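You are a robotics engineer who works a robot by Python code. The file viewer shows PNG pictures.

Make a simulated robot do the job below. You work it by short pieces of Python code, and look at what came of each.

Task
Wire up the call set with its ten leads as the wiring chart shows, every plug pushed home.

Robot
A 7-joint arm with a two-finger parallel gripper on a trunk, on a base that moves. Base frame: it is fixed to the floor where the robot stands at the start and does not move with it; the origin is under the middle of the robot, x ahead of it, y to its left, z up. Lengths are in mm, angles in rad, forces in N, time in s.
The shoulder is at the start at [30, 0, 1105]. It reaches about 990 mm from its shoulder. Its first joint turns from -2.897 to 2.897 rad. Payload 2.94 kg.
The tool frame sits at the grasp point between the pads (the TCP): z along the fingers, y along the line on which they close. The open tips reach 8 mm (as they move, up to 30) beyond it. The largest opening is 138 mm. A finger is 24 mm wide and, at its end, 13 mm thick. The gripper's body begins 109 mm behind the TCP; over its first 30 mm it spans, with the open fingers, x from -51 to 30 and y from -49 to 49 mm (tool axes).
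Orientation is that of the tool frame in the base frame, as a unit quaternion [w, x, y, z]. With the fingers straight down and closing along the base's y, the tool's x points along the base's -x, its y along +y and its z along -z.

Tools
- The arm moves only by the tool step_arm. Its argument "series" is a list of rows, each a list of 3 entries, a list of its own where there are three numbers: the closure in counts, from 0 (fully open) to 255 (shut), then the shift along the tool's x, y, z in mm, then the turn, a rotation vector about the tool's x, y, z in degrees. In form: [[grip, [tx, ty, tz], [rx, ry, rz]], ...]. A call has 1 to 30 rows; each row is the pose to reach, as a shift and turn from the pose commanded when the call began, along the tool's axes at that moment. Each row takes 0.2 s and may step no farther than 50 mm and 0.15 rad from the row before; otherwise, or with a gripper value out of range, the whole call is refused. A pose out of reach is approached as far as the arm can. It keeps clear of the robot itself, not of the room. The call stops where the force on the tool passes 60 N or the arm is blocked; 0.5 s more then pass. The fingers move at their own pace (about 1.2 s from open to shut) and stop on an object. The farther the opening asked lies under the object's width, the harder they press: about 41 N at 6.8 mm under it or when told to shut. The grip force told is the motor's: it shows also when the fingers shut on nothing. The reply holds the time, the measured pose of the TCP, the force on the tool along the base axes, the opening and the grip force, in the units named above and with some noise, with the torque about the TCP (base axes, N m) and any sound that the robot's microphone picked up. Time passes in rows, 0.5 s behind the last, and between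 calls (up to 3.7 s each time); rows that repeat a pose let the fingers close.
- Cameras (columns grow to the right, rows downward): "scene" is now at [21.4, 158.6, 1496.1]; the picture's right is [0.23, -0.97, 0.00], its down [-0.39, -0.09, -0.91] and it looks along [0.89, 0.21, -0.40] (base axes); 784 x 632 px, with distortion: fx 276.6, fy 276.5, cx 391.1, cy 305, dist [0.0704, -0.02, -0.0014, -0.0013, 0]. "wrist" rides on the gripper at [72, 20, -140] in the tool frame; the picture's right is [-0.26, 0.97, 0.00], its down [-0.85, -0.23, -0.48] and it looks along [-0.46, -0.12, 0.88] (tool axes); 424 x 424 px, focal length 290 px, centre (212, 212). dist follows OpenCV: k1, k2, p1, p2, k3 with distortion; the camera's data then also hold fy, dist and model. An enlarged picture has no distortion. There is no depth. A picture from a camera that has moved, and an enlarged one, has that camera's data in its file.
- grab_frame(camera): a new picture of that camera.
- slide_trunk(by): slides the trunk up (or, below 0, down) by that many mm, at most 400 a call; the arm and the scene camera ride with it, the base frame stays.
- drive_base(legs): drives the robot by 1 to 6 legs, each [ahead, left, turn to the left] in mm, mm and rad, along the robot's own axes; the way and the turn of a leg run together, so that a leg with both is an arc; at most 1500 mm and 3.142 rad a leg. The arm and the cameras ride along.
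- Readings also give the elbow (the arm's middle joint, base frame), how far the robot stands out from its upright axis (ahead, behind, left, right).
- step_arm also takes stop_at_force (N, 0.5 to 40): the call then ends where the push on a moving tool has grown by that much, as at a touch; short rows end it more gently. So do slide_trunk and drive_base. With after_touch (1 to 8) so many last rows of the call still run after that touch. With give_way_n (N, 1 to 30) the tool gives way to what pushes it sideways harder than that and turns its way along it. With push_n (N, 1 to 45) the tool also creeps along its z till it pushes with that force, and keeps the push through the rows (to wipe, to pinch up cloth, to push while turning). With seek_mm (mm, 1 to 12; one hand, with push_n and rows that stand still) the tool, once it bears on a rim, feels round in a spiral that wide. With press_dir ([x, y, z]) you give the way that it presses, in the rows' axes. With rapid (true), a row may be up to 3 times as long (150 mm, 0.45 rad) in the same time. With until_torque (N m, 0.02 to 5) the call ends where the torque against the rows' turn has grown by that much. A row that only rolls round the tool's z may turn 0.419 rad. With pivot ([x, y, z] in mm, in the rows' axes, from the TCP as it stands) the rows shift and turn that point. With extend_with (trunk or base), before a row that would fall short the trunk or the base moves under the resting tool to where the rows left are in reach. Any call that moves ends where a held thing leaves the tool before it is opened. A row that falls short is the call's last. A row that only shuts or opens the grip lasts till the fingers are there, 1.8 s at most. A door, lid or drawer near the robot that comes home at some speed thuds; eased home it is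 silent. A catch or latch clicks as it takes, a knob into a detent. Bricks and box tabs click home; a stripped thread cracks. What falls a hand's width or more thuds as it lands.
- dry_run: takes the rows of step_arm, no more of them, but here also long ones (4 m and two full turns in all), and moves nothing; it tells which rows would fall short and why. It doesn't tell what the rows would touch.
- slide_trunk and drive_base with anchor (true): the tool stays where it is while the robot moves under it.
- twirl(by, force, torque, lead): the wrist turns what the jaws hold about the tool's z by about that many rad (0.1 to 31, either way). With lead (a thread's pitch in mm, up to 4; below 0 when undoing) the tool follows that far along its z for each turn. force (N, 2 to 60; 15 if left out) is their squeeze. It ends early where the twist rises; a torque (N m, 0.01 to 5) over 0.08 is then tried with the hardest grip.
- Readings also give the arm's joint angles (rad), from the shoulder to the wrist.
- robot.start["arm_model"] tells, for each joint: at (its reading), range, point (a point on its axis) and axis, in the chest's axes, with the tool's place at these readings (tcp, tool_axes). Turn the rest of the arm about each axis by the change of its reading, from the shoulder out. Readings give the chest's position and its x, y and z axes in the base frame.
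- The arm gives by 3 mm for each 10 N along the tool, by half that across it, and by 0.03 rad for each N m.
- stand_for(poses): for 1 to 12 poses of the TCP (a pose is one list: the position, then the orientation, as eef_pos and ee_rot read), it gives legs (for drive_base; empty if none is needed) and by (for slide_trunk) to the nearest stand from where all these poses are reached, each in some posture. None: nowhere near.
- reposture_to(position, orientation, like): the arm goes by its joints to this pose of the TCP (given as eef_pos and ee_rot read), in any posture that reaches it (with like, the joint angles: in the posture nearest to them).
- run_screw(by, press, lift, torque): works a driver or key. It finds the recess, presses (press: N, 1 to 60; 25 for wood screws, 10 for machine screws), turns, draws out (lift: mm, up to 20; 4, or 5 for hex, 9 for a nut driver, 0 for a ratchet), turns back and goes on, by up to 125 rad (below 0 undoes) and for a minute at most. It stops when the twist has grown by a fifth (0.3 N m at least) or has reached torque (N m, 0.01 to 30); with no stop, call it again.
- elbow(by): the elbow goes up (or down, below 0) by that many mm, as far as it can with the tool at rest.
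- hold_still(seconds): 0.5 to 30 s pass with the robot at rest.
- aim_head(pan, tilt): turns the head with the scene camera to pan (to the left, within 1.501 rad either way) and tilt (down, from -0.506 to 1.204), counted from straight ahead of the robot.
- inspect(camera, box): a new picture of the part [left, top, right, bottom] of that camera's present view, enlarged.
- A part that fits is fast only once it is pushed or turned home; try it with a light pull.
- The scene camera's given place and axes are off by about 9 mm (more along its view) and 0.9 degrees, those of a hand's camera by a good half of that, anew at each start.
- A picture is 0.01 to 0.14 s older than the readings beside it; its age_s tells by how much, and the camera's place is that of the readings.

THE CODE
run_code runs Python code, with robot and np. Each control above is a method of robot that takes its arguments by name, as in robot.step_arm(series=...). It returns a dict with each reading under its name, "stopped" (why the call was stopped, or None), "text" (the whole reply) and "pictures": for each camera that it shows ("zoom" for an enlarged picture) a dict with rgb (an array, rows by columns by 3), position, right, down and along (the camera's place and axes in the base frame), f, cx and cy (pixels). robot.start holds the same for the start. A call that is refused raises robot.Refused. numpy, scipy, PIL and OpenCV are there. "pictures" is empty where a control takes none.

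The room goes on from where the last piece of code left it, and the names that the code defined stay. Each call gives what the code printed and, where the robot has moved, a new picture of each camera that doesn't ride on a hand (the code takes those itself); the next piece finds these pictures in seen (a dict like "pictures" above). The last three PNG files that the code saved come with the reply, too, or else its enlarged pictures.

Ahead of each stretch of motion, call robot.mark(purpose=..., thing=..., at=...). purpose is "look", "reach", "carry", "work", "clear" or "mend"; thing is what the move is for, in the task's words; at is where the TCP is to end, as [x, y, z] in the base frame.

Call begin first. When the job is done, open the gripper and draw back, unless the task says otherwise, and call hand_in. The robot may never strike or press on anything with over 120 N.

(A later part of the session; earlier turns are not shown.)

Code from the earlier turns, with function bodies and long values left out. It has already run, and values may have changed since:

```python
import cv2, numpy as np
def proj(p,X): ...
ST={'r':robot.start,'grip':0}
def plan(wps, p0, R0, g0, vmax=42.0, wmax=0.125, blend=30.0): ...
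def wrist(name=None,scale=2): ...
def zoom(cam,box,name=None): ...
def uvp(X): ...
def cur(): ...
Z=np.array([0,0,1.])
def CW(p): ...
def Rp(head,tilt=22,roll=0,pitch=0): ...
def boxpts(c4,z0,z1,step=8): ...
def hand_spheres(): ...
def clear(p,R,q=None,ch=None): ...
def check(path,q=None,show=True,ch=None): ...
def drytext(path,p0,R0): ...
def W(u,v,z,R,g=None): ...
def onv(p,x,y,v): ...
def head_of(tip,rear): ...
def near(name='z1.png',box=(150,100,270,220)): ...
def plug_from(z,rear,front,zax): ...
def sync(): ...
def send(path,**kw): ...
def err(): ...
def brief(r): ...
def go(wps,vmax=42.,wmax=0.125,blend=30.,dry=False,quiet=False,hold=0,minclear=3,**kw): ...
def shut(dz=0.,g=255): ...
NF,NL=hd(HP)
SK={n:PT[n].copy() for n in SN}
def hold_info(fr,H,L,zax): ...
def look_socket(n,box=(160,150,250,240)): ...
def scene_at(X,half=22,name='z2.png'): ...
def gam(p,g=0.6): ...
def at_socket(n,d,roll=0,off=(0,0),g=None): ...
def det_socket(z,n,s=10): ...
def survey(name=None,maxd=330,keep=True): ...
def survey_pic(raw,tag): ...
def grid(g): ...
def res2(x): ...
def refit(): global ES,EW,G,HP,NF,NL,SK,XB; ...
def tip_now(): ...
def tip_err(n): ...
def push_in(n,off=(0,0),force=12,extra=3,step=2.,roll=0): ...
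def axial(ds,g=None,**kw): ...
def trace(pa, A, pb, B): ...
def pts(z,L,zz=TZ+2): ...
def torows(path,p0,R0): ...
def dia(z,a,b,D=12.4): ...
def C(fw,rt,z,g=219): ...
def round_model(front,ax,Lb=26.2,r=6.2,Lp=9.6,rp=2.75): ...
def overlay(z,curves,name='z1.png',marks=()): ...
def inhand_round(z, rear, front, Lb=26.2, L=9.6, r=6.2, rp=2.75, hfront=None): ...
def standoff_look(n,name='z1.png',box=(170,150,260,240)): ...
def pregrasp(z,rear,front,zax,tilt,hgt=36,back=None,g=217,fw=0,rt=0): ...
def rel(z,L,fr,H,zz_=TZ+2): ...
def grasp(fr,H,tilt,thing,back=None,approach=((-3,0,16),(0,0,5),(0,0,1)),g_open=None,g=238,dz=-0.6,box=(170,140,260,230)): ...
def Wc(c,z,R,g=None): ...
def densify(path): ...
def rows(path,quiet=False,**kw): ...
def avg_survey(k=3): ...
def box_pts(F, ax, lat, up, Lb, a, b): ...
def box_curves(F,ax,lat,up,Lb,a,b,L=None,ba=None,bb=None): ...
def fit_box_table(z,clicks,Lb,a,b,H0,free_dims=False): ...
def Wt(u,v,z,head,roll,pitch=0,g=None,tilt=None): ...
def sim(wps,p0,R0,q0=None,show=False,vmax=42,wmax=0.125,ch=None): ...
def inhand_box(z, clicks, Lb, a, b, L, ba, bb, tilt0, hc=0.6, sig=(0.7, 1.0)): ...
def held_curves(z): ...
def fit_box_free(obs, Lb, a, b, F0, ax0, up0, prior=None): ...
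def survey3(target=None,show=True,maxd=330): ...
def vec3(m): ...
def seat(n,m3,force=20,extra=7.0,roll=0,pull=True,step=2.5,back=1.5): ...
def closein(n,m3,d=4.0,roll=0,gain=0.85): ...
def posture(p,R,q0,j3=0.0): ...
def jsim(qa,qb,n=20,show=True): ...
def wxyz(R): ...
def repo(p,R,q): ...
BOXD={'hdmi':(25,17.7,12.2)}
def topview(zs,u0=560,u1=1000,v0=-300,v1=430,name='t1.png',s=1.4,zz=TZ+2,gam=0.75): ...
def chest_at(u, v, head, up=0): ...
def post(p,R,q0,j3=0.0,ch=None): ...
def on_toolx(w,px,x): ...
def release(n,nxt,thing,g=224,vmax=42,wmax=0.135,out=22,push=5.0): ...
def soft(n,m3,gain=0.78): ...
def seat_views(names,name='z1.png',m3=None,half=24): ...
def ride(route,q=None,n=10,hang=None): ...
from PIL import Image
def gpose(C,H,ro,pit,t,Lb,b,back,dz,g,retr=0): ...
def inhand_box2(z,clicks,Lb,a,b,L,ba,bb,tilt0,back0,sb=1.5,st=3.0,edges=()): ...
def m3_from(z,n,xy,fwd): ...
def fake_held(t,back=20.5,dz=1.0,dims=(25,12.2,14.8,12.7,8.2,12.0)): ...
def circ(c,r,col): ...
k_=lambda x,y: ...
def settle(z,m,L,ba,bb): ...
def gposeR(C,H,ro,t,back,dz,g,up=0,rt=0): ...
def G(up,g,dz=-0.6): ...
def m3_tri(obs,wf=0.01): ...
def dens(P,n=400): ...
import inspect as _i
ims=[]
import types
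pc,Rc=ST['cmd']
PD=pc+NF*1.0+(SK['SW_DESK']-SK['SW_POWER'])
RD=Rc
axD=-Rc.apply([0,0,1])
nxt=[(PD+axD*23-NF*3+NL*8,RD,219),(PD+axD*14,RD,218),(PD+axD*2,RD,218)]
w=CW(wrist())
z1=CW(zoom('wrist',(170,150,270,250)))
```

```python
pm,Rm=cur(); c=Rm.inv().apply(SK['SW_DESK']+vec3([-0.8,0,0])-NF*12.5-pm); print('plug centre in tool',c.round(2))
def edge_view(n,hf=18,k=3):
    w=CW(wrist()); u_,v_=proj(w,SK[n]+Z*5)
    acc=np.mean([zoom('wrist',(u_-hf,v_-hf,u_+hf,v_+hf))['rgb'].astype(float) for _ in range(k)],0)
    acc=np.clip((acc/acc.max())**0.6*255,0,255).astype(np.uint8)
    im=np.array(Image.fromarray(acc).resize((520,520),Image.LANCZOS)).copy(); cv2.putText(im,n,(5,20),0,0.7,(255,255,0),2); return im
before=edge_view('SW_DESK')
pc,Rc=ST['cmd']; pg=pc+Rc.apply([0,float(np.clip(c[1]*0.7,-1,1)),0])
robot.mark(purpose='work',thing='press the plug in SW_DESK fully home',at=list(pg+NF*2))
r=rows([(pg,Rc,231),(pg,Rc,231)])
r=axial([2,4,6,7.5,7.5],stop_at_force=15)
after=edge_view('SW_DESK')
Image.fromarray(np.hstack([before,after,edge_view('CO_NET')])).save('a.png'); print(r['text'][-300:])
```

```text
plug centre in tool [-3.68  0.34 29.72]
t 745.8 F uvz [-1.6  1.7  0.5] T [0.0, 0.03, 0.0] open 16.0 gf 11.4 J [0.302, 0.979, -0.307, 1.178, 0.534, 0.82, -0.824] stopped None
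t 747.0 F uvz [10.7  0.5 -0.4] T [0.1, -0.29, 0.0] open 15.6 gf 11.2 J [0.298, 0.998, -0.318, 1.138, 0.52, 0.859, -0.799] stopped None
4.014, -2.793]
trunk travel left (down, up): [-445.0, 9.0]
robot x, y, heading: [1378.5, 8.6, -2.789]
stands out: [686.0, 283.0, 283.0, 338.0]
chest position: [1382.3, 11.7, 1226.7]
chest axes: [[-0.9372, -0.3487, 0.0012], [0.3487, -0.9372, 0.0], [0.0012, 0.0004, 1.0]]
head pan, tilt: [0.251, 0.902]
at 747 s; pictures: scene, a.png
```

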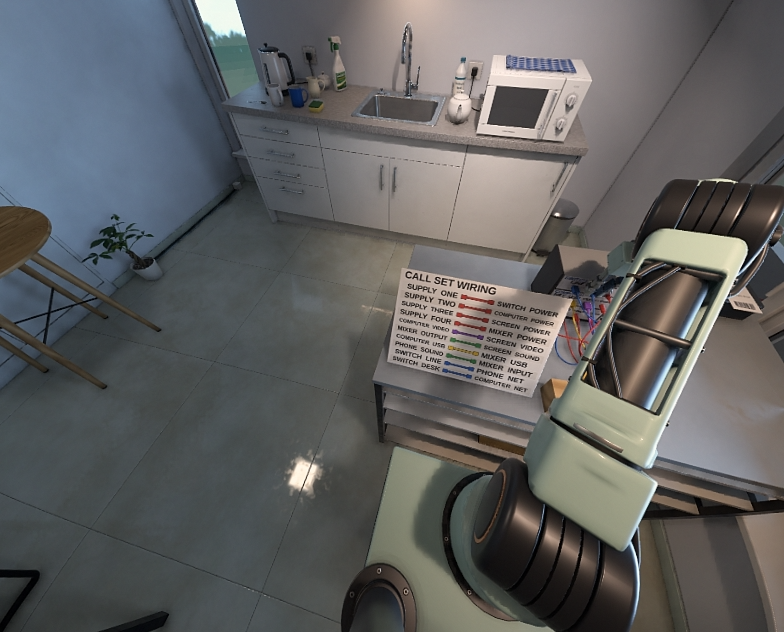

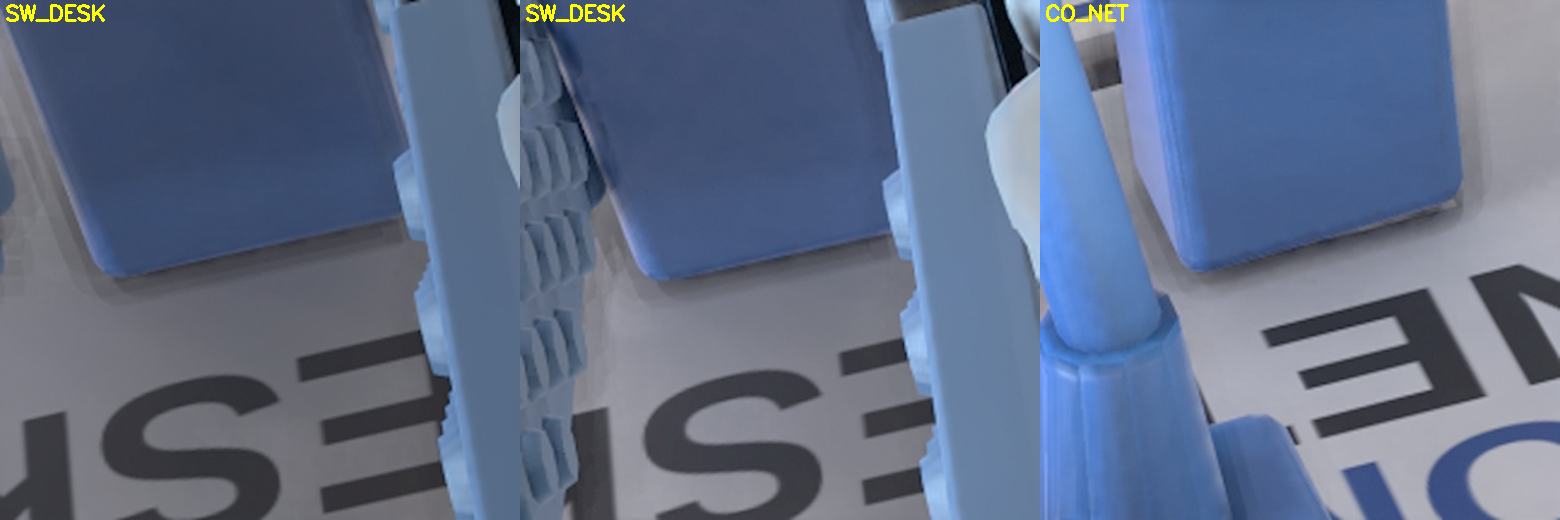

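```python
def panel_view(n,m3=np.array([-0.8,0,0.]),k=3,hf=22,S=20,wy=(-15,15),wz=(-2,24)):
    # picture rectified onto the panel plane; rows go down from wz[1] to wz[0]
    w=CW(wrist()); u_,v_=proj(w,SK[n]+Z*8); u_=np.clip(u_,hf,424-hf); v_=np.clip(v_,hf,424-hf)
    zs=[zoom('wrist',(u_-hf,v_-hf,u_+hf,v_+hf)) for _ in range(k)]; z=CW(zs[0]); acc=np.mean([q['rgb'].astype(float) for q in zs],0)
    ys=np.arange(wy[1],wy[0],-1/S); zz=np.arange(wz[1],wz[0],-1/S)
    P_=SK[n]+vec3(m3)+ys[None,:,None]*NL+zz[:,None,None]*Z
    d=P_-z['position']; a=d@z['along']; mx=(d@z['right']/a*z['f']+z['cx']).astype(np.float32); my=(d@z['down']/a*z['f']+z['cy']).astype(np.float32)
    im=cv2.remap(acc.astype(np.float32),mx,my,cv2.INTER_CUBIC); im=np.clip((np.clip(im,0,None)/im.max())**0.6*255,0,255).astype(np.uint8).copy()
    d0=SK[n]-z['position']; ang=np.degrees(np.arctan2(d0@NF,-d0[2]))
    for t in range(int(wz[0]),int(wz[1])):
        y=int((wz[1]-t)*S); cv2.line(im,(0,y),(14 if t%5 else 30,y),(255,255,0),1)
        if t%5==0: cv2.putText(im,str(t),(32,y+5),0,0.5,(255,255,0),1)
    cv2.putText(im,'%s %.1f'%(n,ang),(200,20),0,0.7,(255,255,0),2); return im
ims=[panel_view(n) for n in ['SW_LINE','SW_DESK','CO_NET','CO_USB','CO_VIDEO','MI_USB']]
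Image.fromarray(np.vstack([np.hstack(ims[:3]),np.hstack(ims[3:])])).save('a.png')
```

```text
at 747 s; pictures: a.png
```

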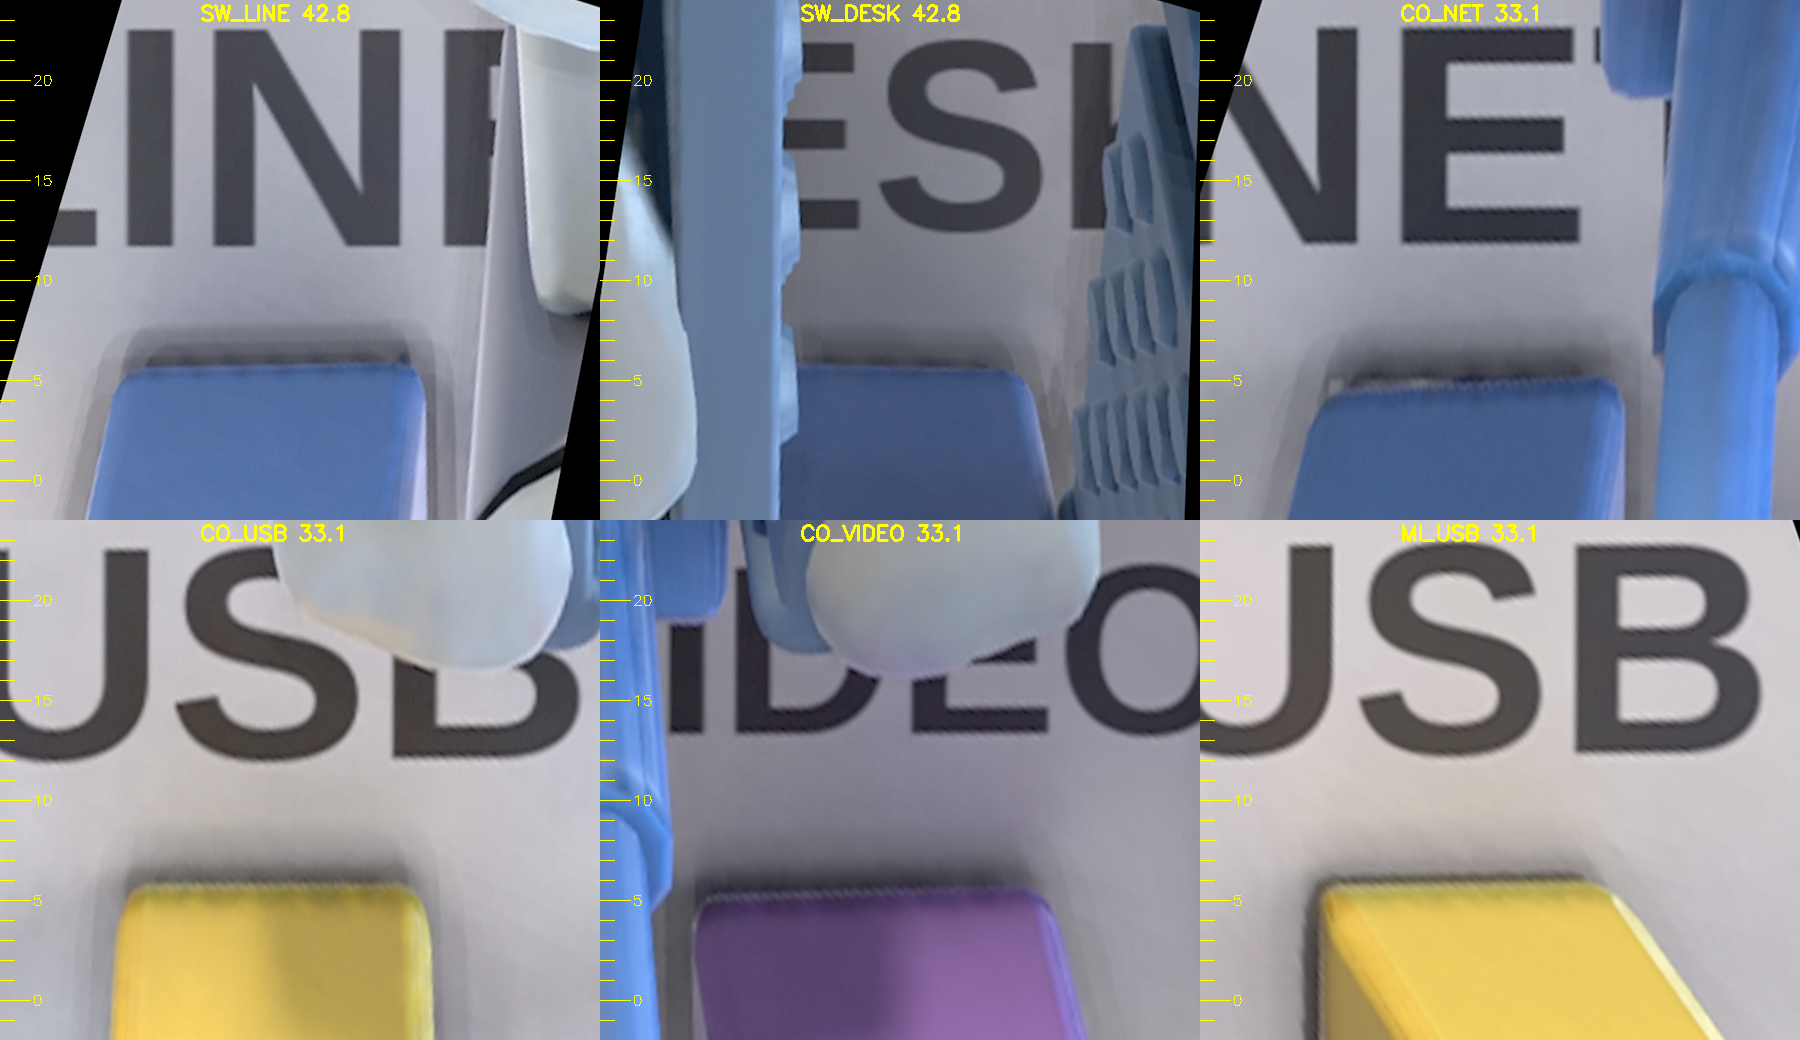

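```python
pc,Rc=ST['cmd']; ax=-Rc.apply([0,0,1])
path=[(pc-NF*1.0,Rc,219),(pc-NF*4,Rc,218),(pc-NF*6+ax*7,Rc,218),(pc-NF*9+ax*22,Rc,218),(pc-NF*11+ax*32,Rc,218),(pc-NF*11+ax*32,Rc,218)]
robot.mark(purpose='clear',thing='plug in SW_DESK',at=list(path[-1][0]))
r=rows(path)
w=CW(wrist()); Image.fromarray(w['rgb']).resize((848,848),Image.LANCZOS).save('c.png')
ims=[panel_view(n) for n in ['SW_LINE','SW_DESK','SW_POWER','CO_NET','CO_USB','CO_VIDEO']]
Image.fromarray(np.vstack([np.hstack(ims[:3]),np.hstack(ims[3:])])).save('a.png')
```

```text
t 748.4 F uvz [ 1.  -0.9 -0.1] T [0.0, 0.02, 0.01] open 19.3 gf 0.1 J [0.3, 0.906, -0.318, 1.223, 0.513, 0.852, -0.82] stopped None
at 748 s; pictures: scene, c.png, a.png
```

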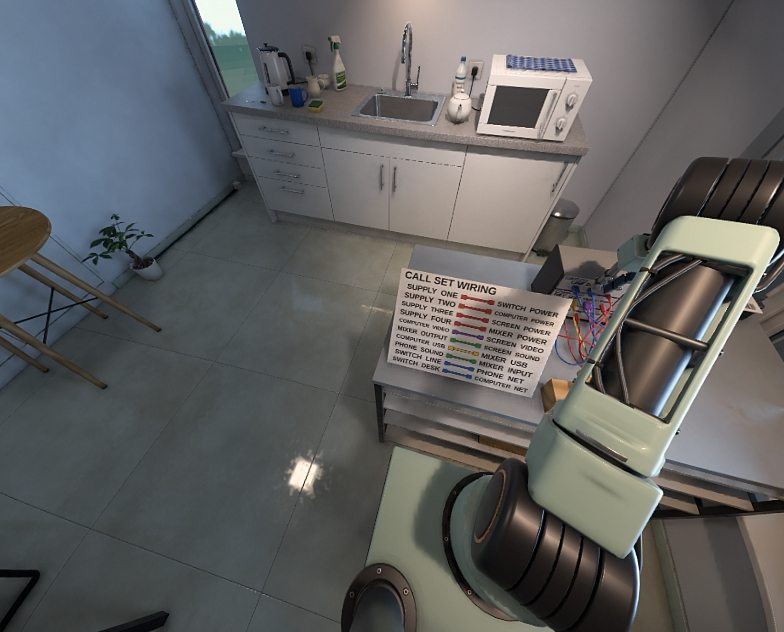

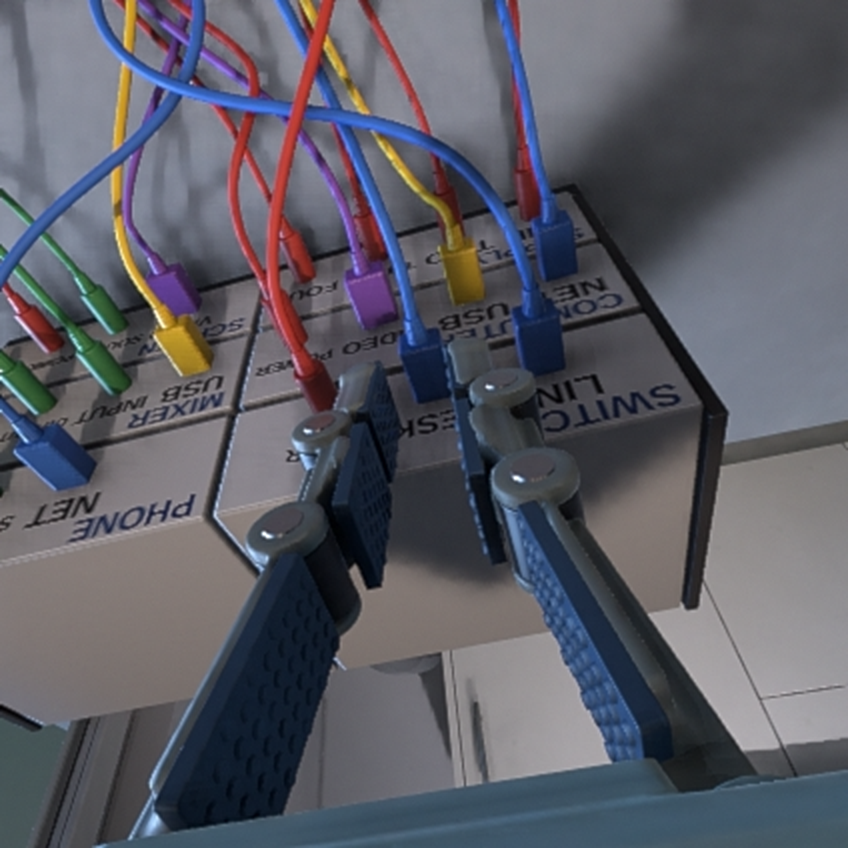

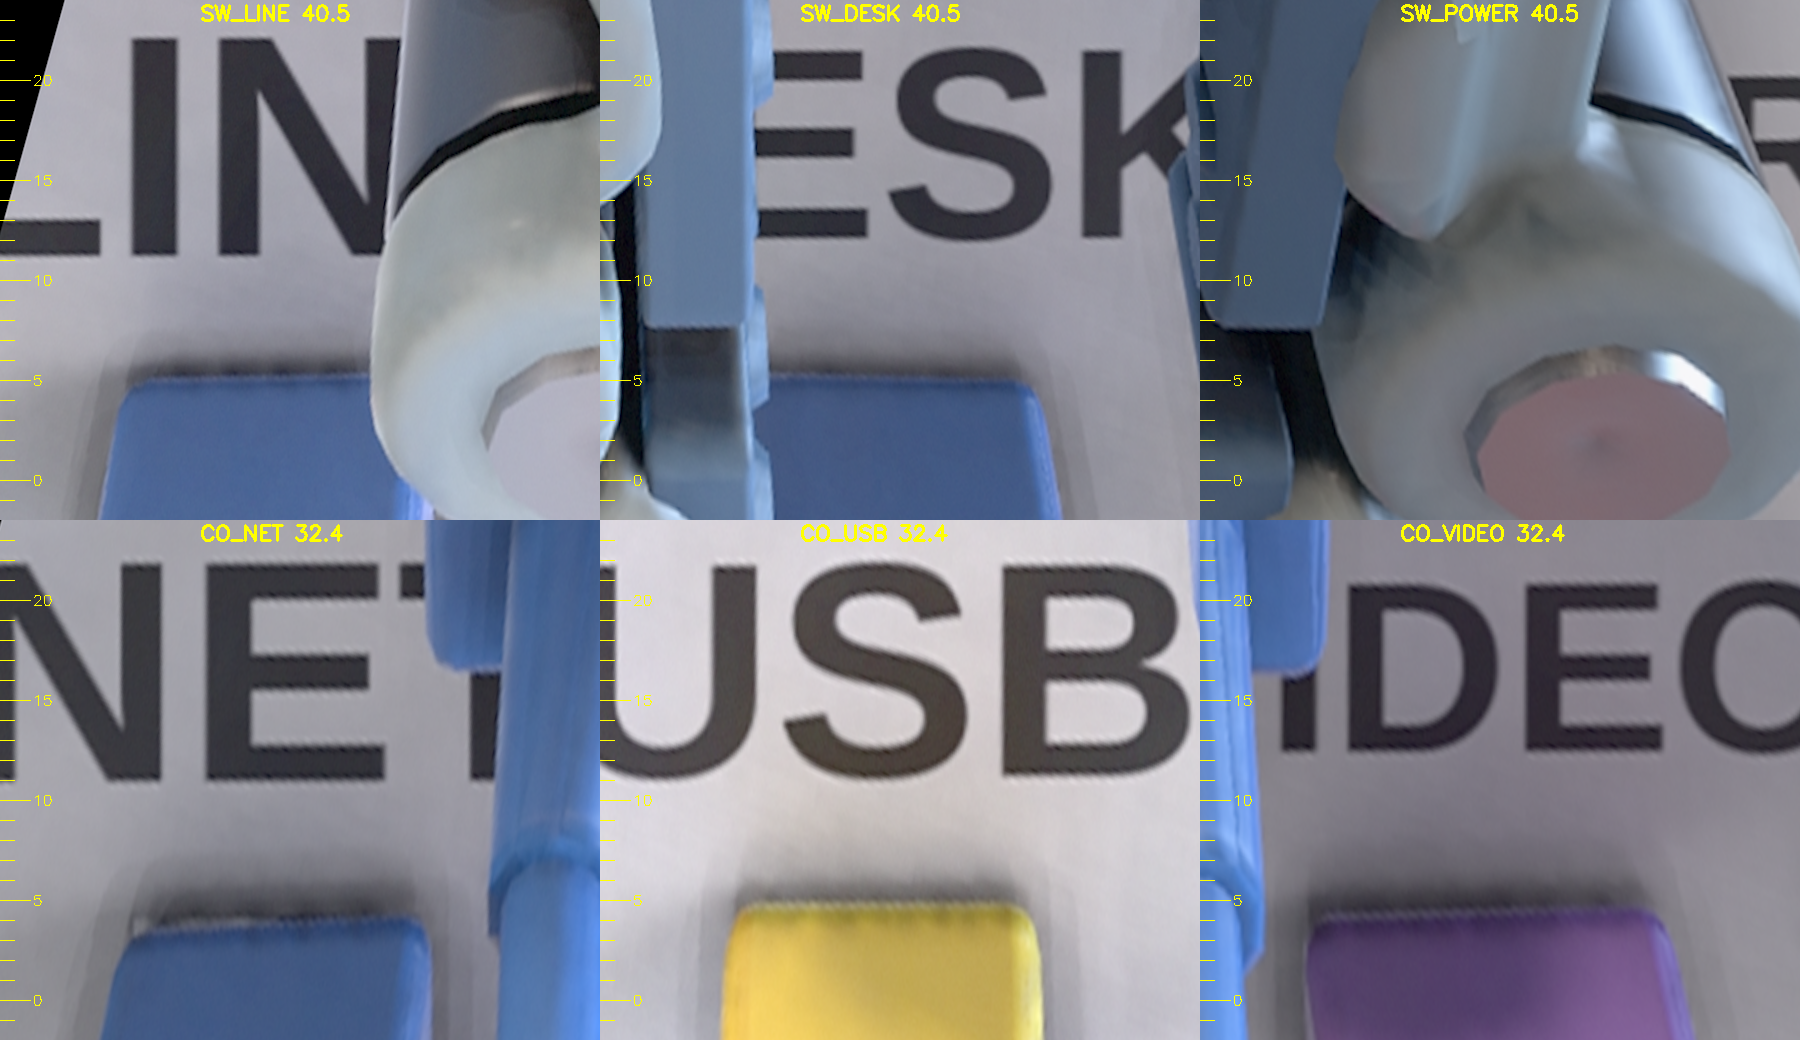

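```python
ims=[panel_view(n,hf=20,S=16,wz=(-6,24)) for n in ['ONE','TWO','THREE','FOUR','SC_VIDEO','SC_SOUND','SC_POWER','CO_POWER','MI_USB','MI_INPUT','MI_OUTPUT','PH_NET']]
Image.fromarray(np.vstack([np.hstack(ims[i:i+4]) for i in (0,4,8)])).save('a.png')
```

```text
at 748 s; pictures: a.png
```

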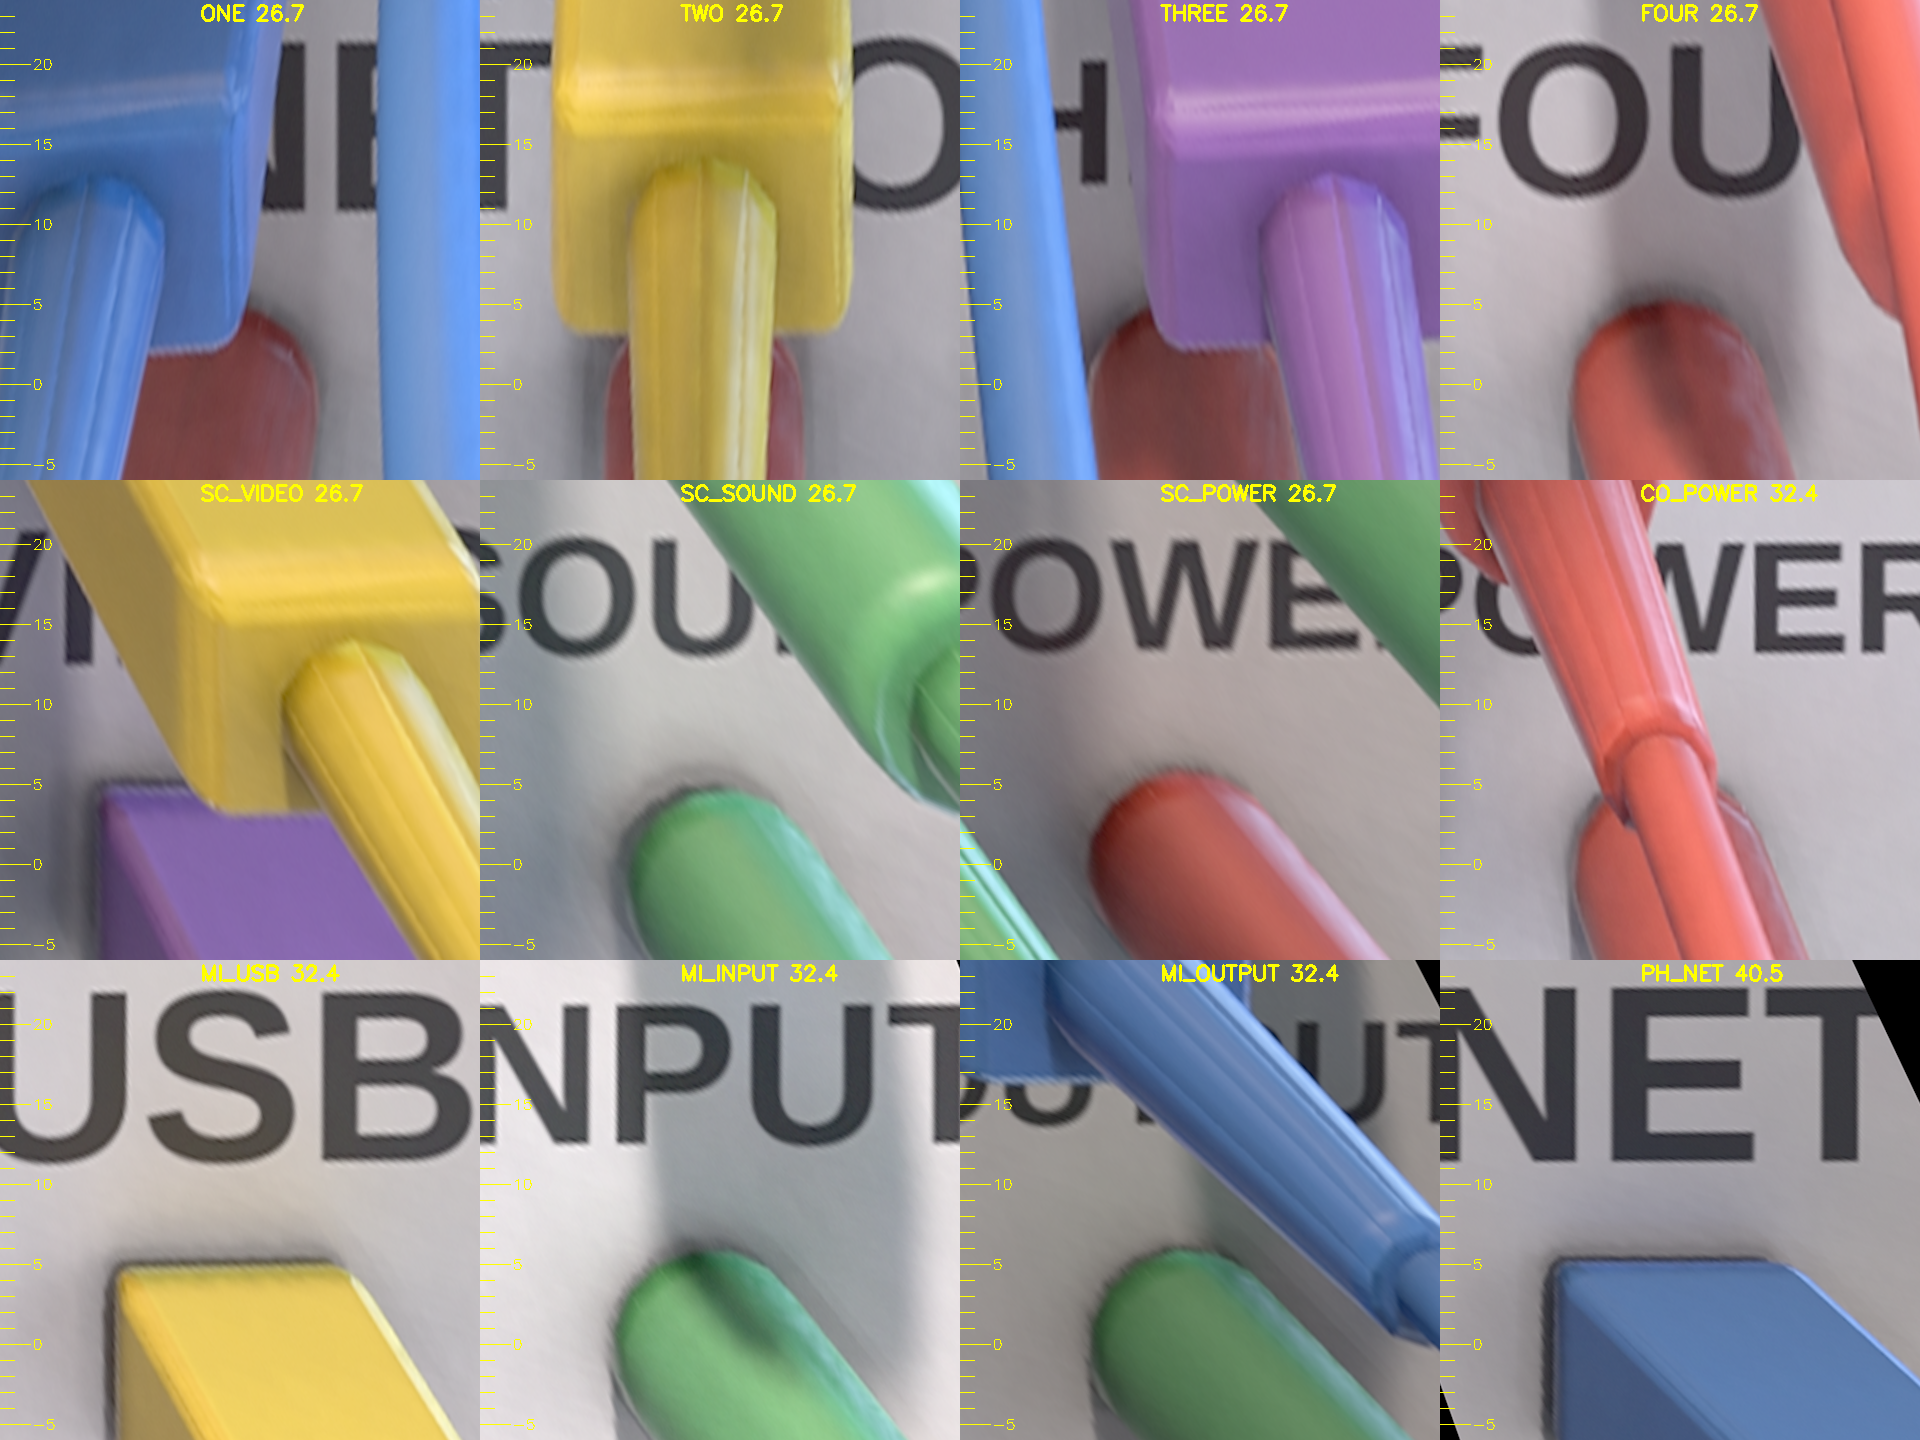

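```python
w=CW(wrist()); pm,Rm=cur()
camt=Rm.inv().apply(w['position']-pm); axs=[Rm.inv().apply(w[k]) for k in('right','down','along')]
def pix(p,R,X_):
    d=R.inv().apply(X_-p)-camt; return np.round([212+290*(d@axs[0])/(d@axs[2]),212+290*(d@axs[1])/(d@axs[2])])
for cand in [W(720,-100,1100,Rp(178,18),0),W(700,-90,1110,Rp(178,18),0),W(710,-80,1120,Rp(176,16),0)]:
    p,R,g=cand
    print(uvp(p),{n:pix(p,R,SK[n]).tolist() for n in ['SW_POWER','PH_SOUND','MI_POWER','SC_POWER','CO_NET','SW_LINE']},'tips',[pix(p,R,p+R.apply([0,s*72,8])).tolist() for s in(-1,1)])
wps=[W(665,-165,1055,Rp(181,16),150),W(710,-85,1120,Rp(176,16),0)]
_=go(wps,dry=True)
```

```text
[ 717.9  -99.9 1132.2] {'SW_POWER': [262.0, 162.0], 'PH_SOUND': [146.0, 199.0], 'MI_POWER': [124.0, 180.0], 'SC_POWER': [140.0, 152.0], 'CO_NET': [332.0, 109.0], 'SW_LINE': [332.0, 139.0]} tips [[95.0, 237.0], [339.0, 179.0]]
[ 697.9  -89.9 1142.2] {'SW_POWER': [266.0, 141.0], 'PH_SOUND': [147.0, 181.0], 'MI_POWER': [124.0, 163.0], 'SC_POWER': [141.0, 137.0], 'CO_NET': [337.0, 89.0], 'SW_LINE': [338.0, 117.0]} tips [[95.0, 237.0], [339.0, 179.0]]
[ 706.7  -79.8 1152.1] {'SW_POWER': [277.0, 144.0], 'PH_SOUND': [163.0, 186.0], 'MI_POWER': [140.0, 170.0], 'SC_POWER': [155.0, 144.0], 'CO_NET': [345.0, 92.0], 'SW_LINE': [347.0, 119.0]} tips [[95.0, 237.0], [339.0, 179.0]]
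rows 6 clear {'stack': (52, 'finger', 0)} limit margin 0.87 ikerr 0.000 q end [ 0.46  0.77 -0.39  1.08  0.49  1.14 -0.81] elbow [1028.4 -335.8 1461.6]
every row is in reach
at 748 s; pictures: scene
```

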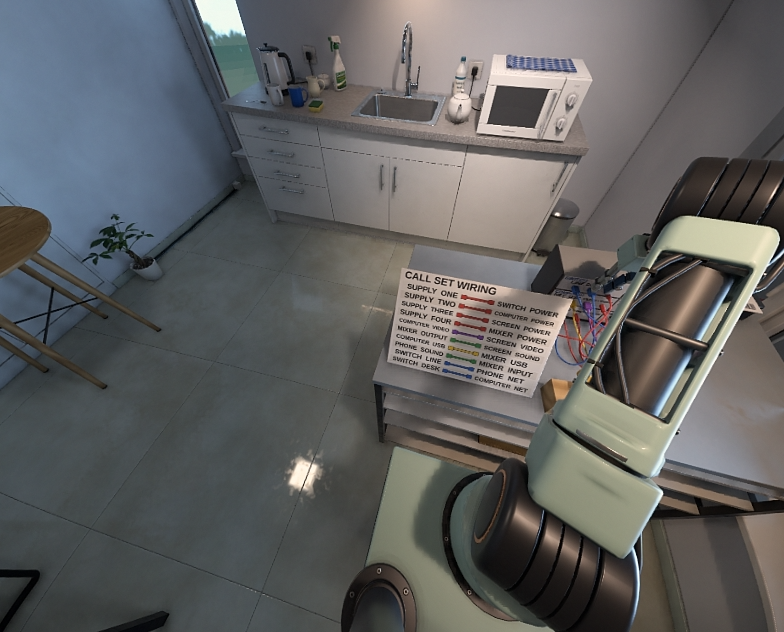

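```python
robot.mark(purpose='clear',thing='the wired call set',at=list(wps[-1][0]))
r=go(wps,hold=1)
w=CW(wrist()); Image.fromarray(w['rgb']).resize((1060,1060),Image.LANCZOS).save('c.png')
ims=[panel_view(n,hf=16,S=16,wz=(-6,24)) for n in ['SW_POWER','PH_SOUND','MI_POWER','CO_POWER','SC_SOUND','SC_VIDEO','ONE','TWO','THREE','FOUR','CO_NET','SW_DESK']]
Image.fromarray(np.vstack([np.hstack(ims[i:i+4]) for i in (0,4,8)])).save('a.png')
```

```text
rows 7 clear {'stack': (52, 'finger', 0)} limit margin 0.87 ikerr 0.000 q end [ 0.46  0.77 -0.39  1.08  0.49  1.14 -0.81] elbow [1028.4 -335.8 1461.6]
t 750.0 F uvz [-0.8 -0.   0.2] T [-0.01, 0.01, -0.01] open 137.7 gf 0.0 J [0.452, 0.785, -0.405, 1.052, 0.49, 1.152, -0.805] stopped None
at 750 s; pictures: scene, c.png, a.png
```

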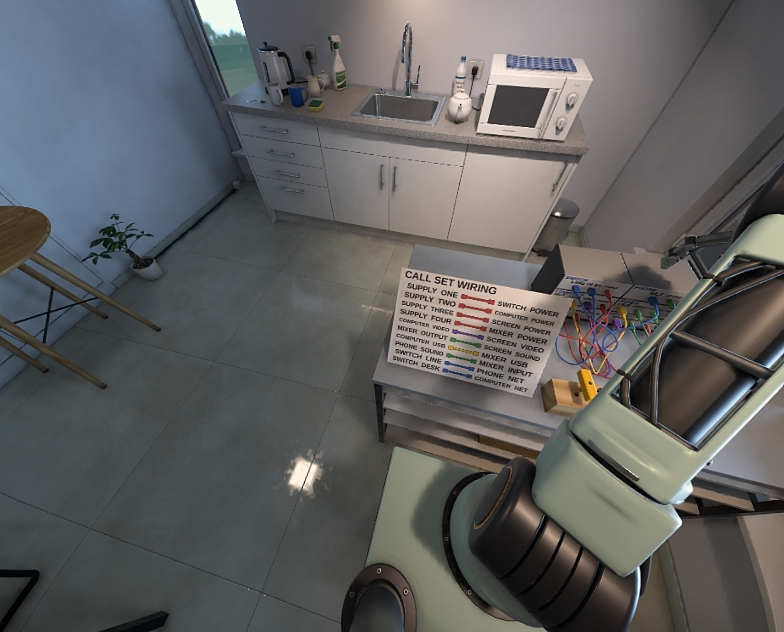

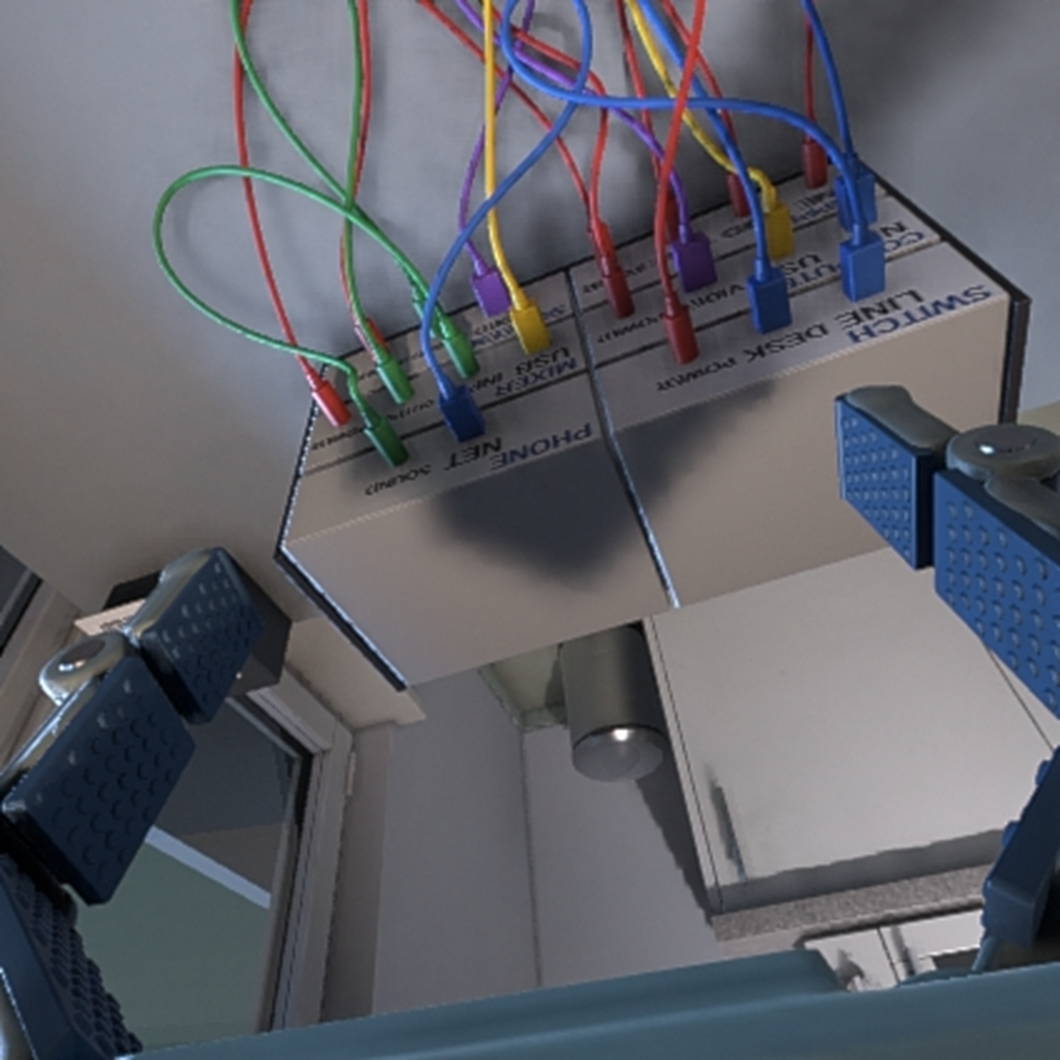

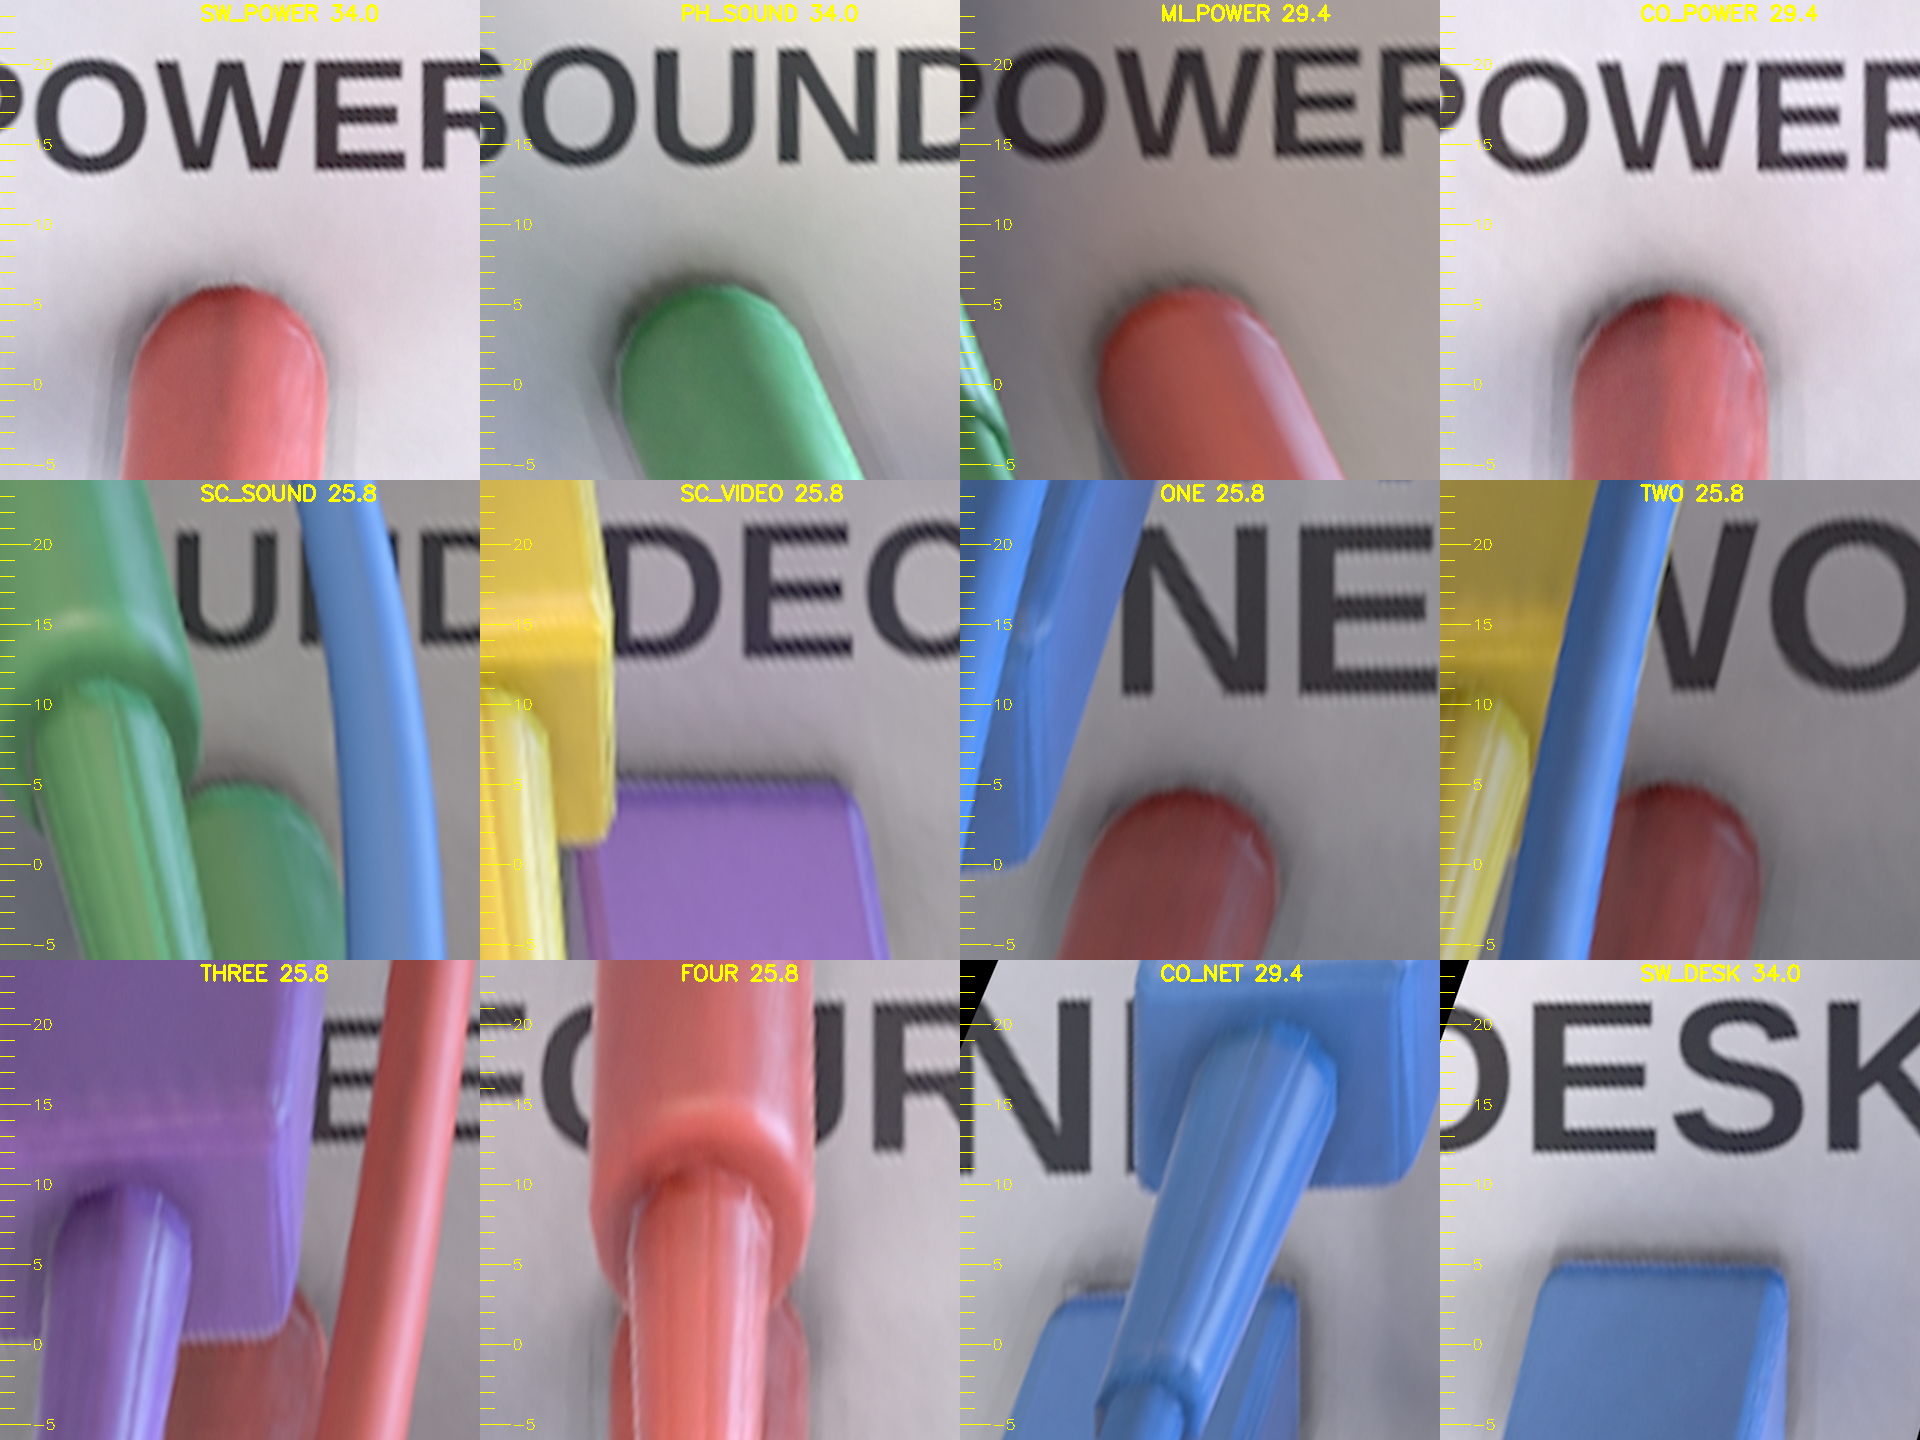

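```python
def big(cam,box,name,s=2):
    z=zoom(cam,box); im=Image.fromarray(z['rgb']); im.resize((int(im.width*s),int(im.height*s)),Image.LANCZOS).save(name); return z
big('scene',(380,255,580,405),'a.png',1.4)
big('scene',(545,275,695,396),'b.png',2)
big('wrist',(50,0,370,200),'c.png',3)
```

```text
at 750 s; pictures: a.png, b.png, c.png
```

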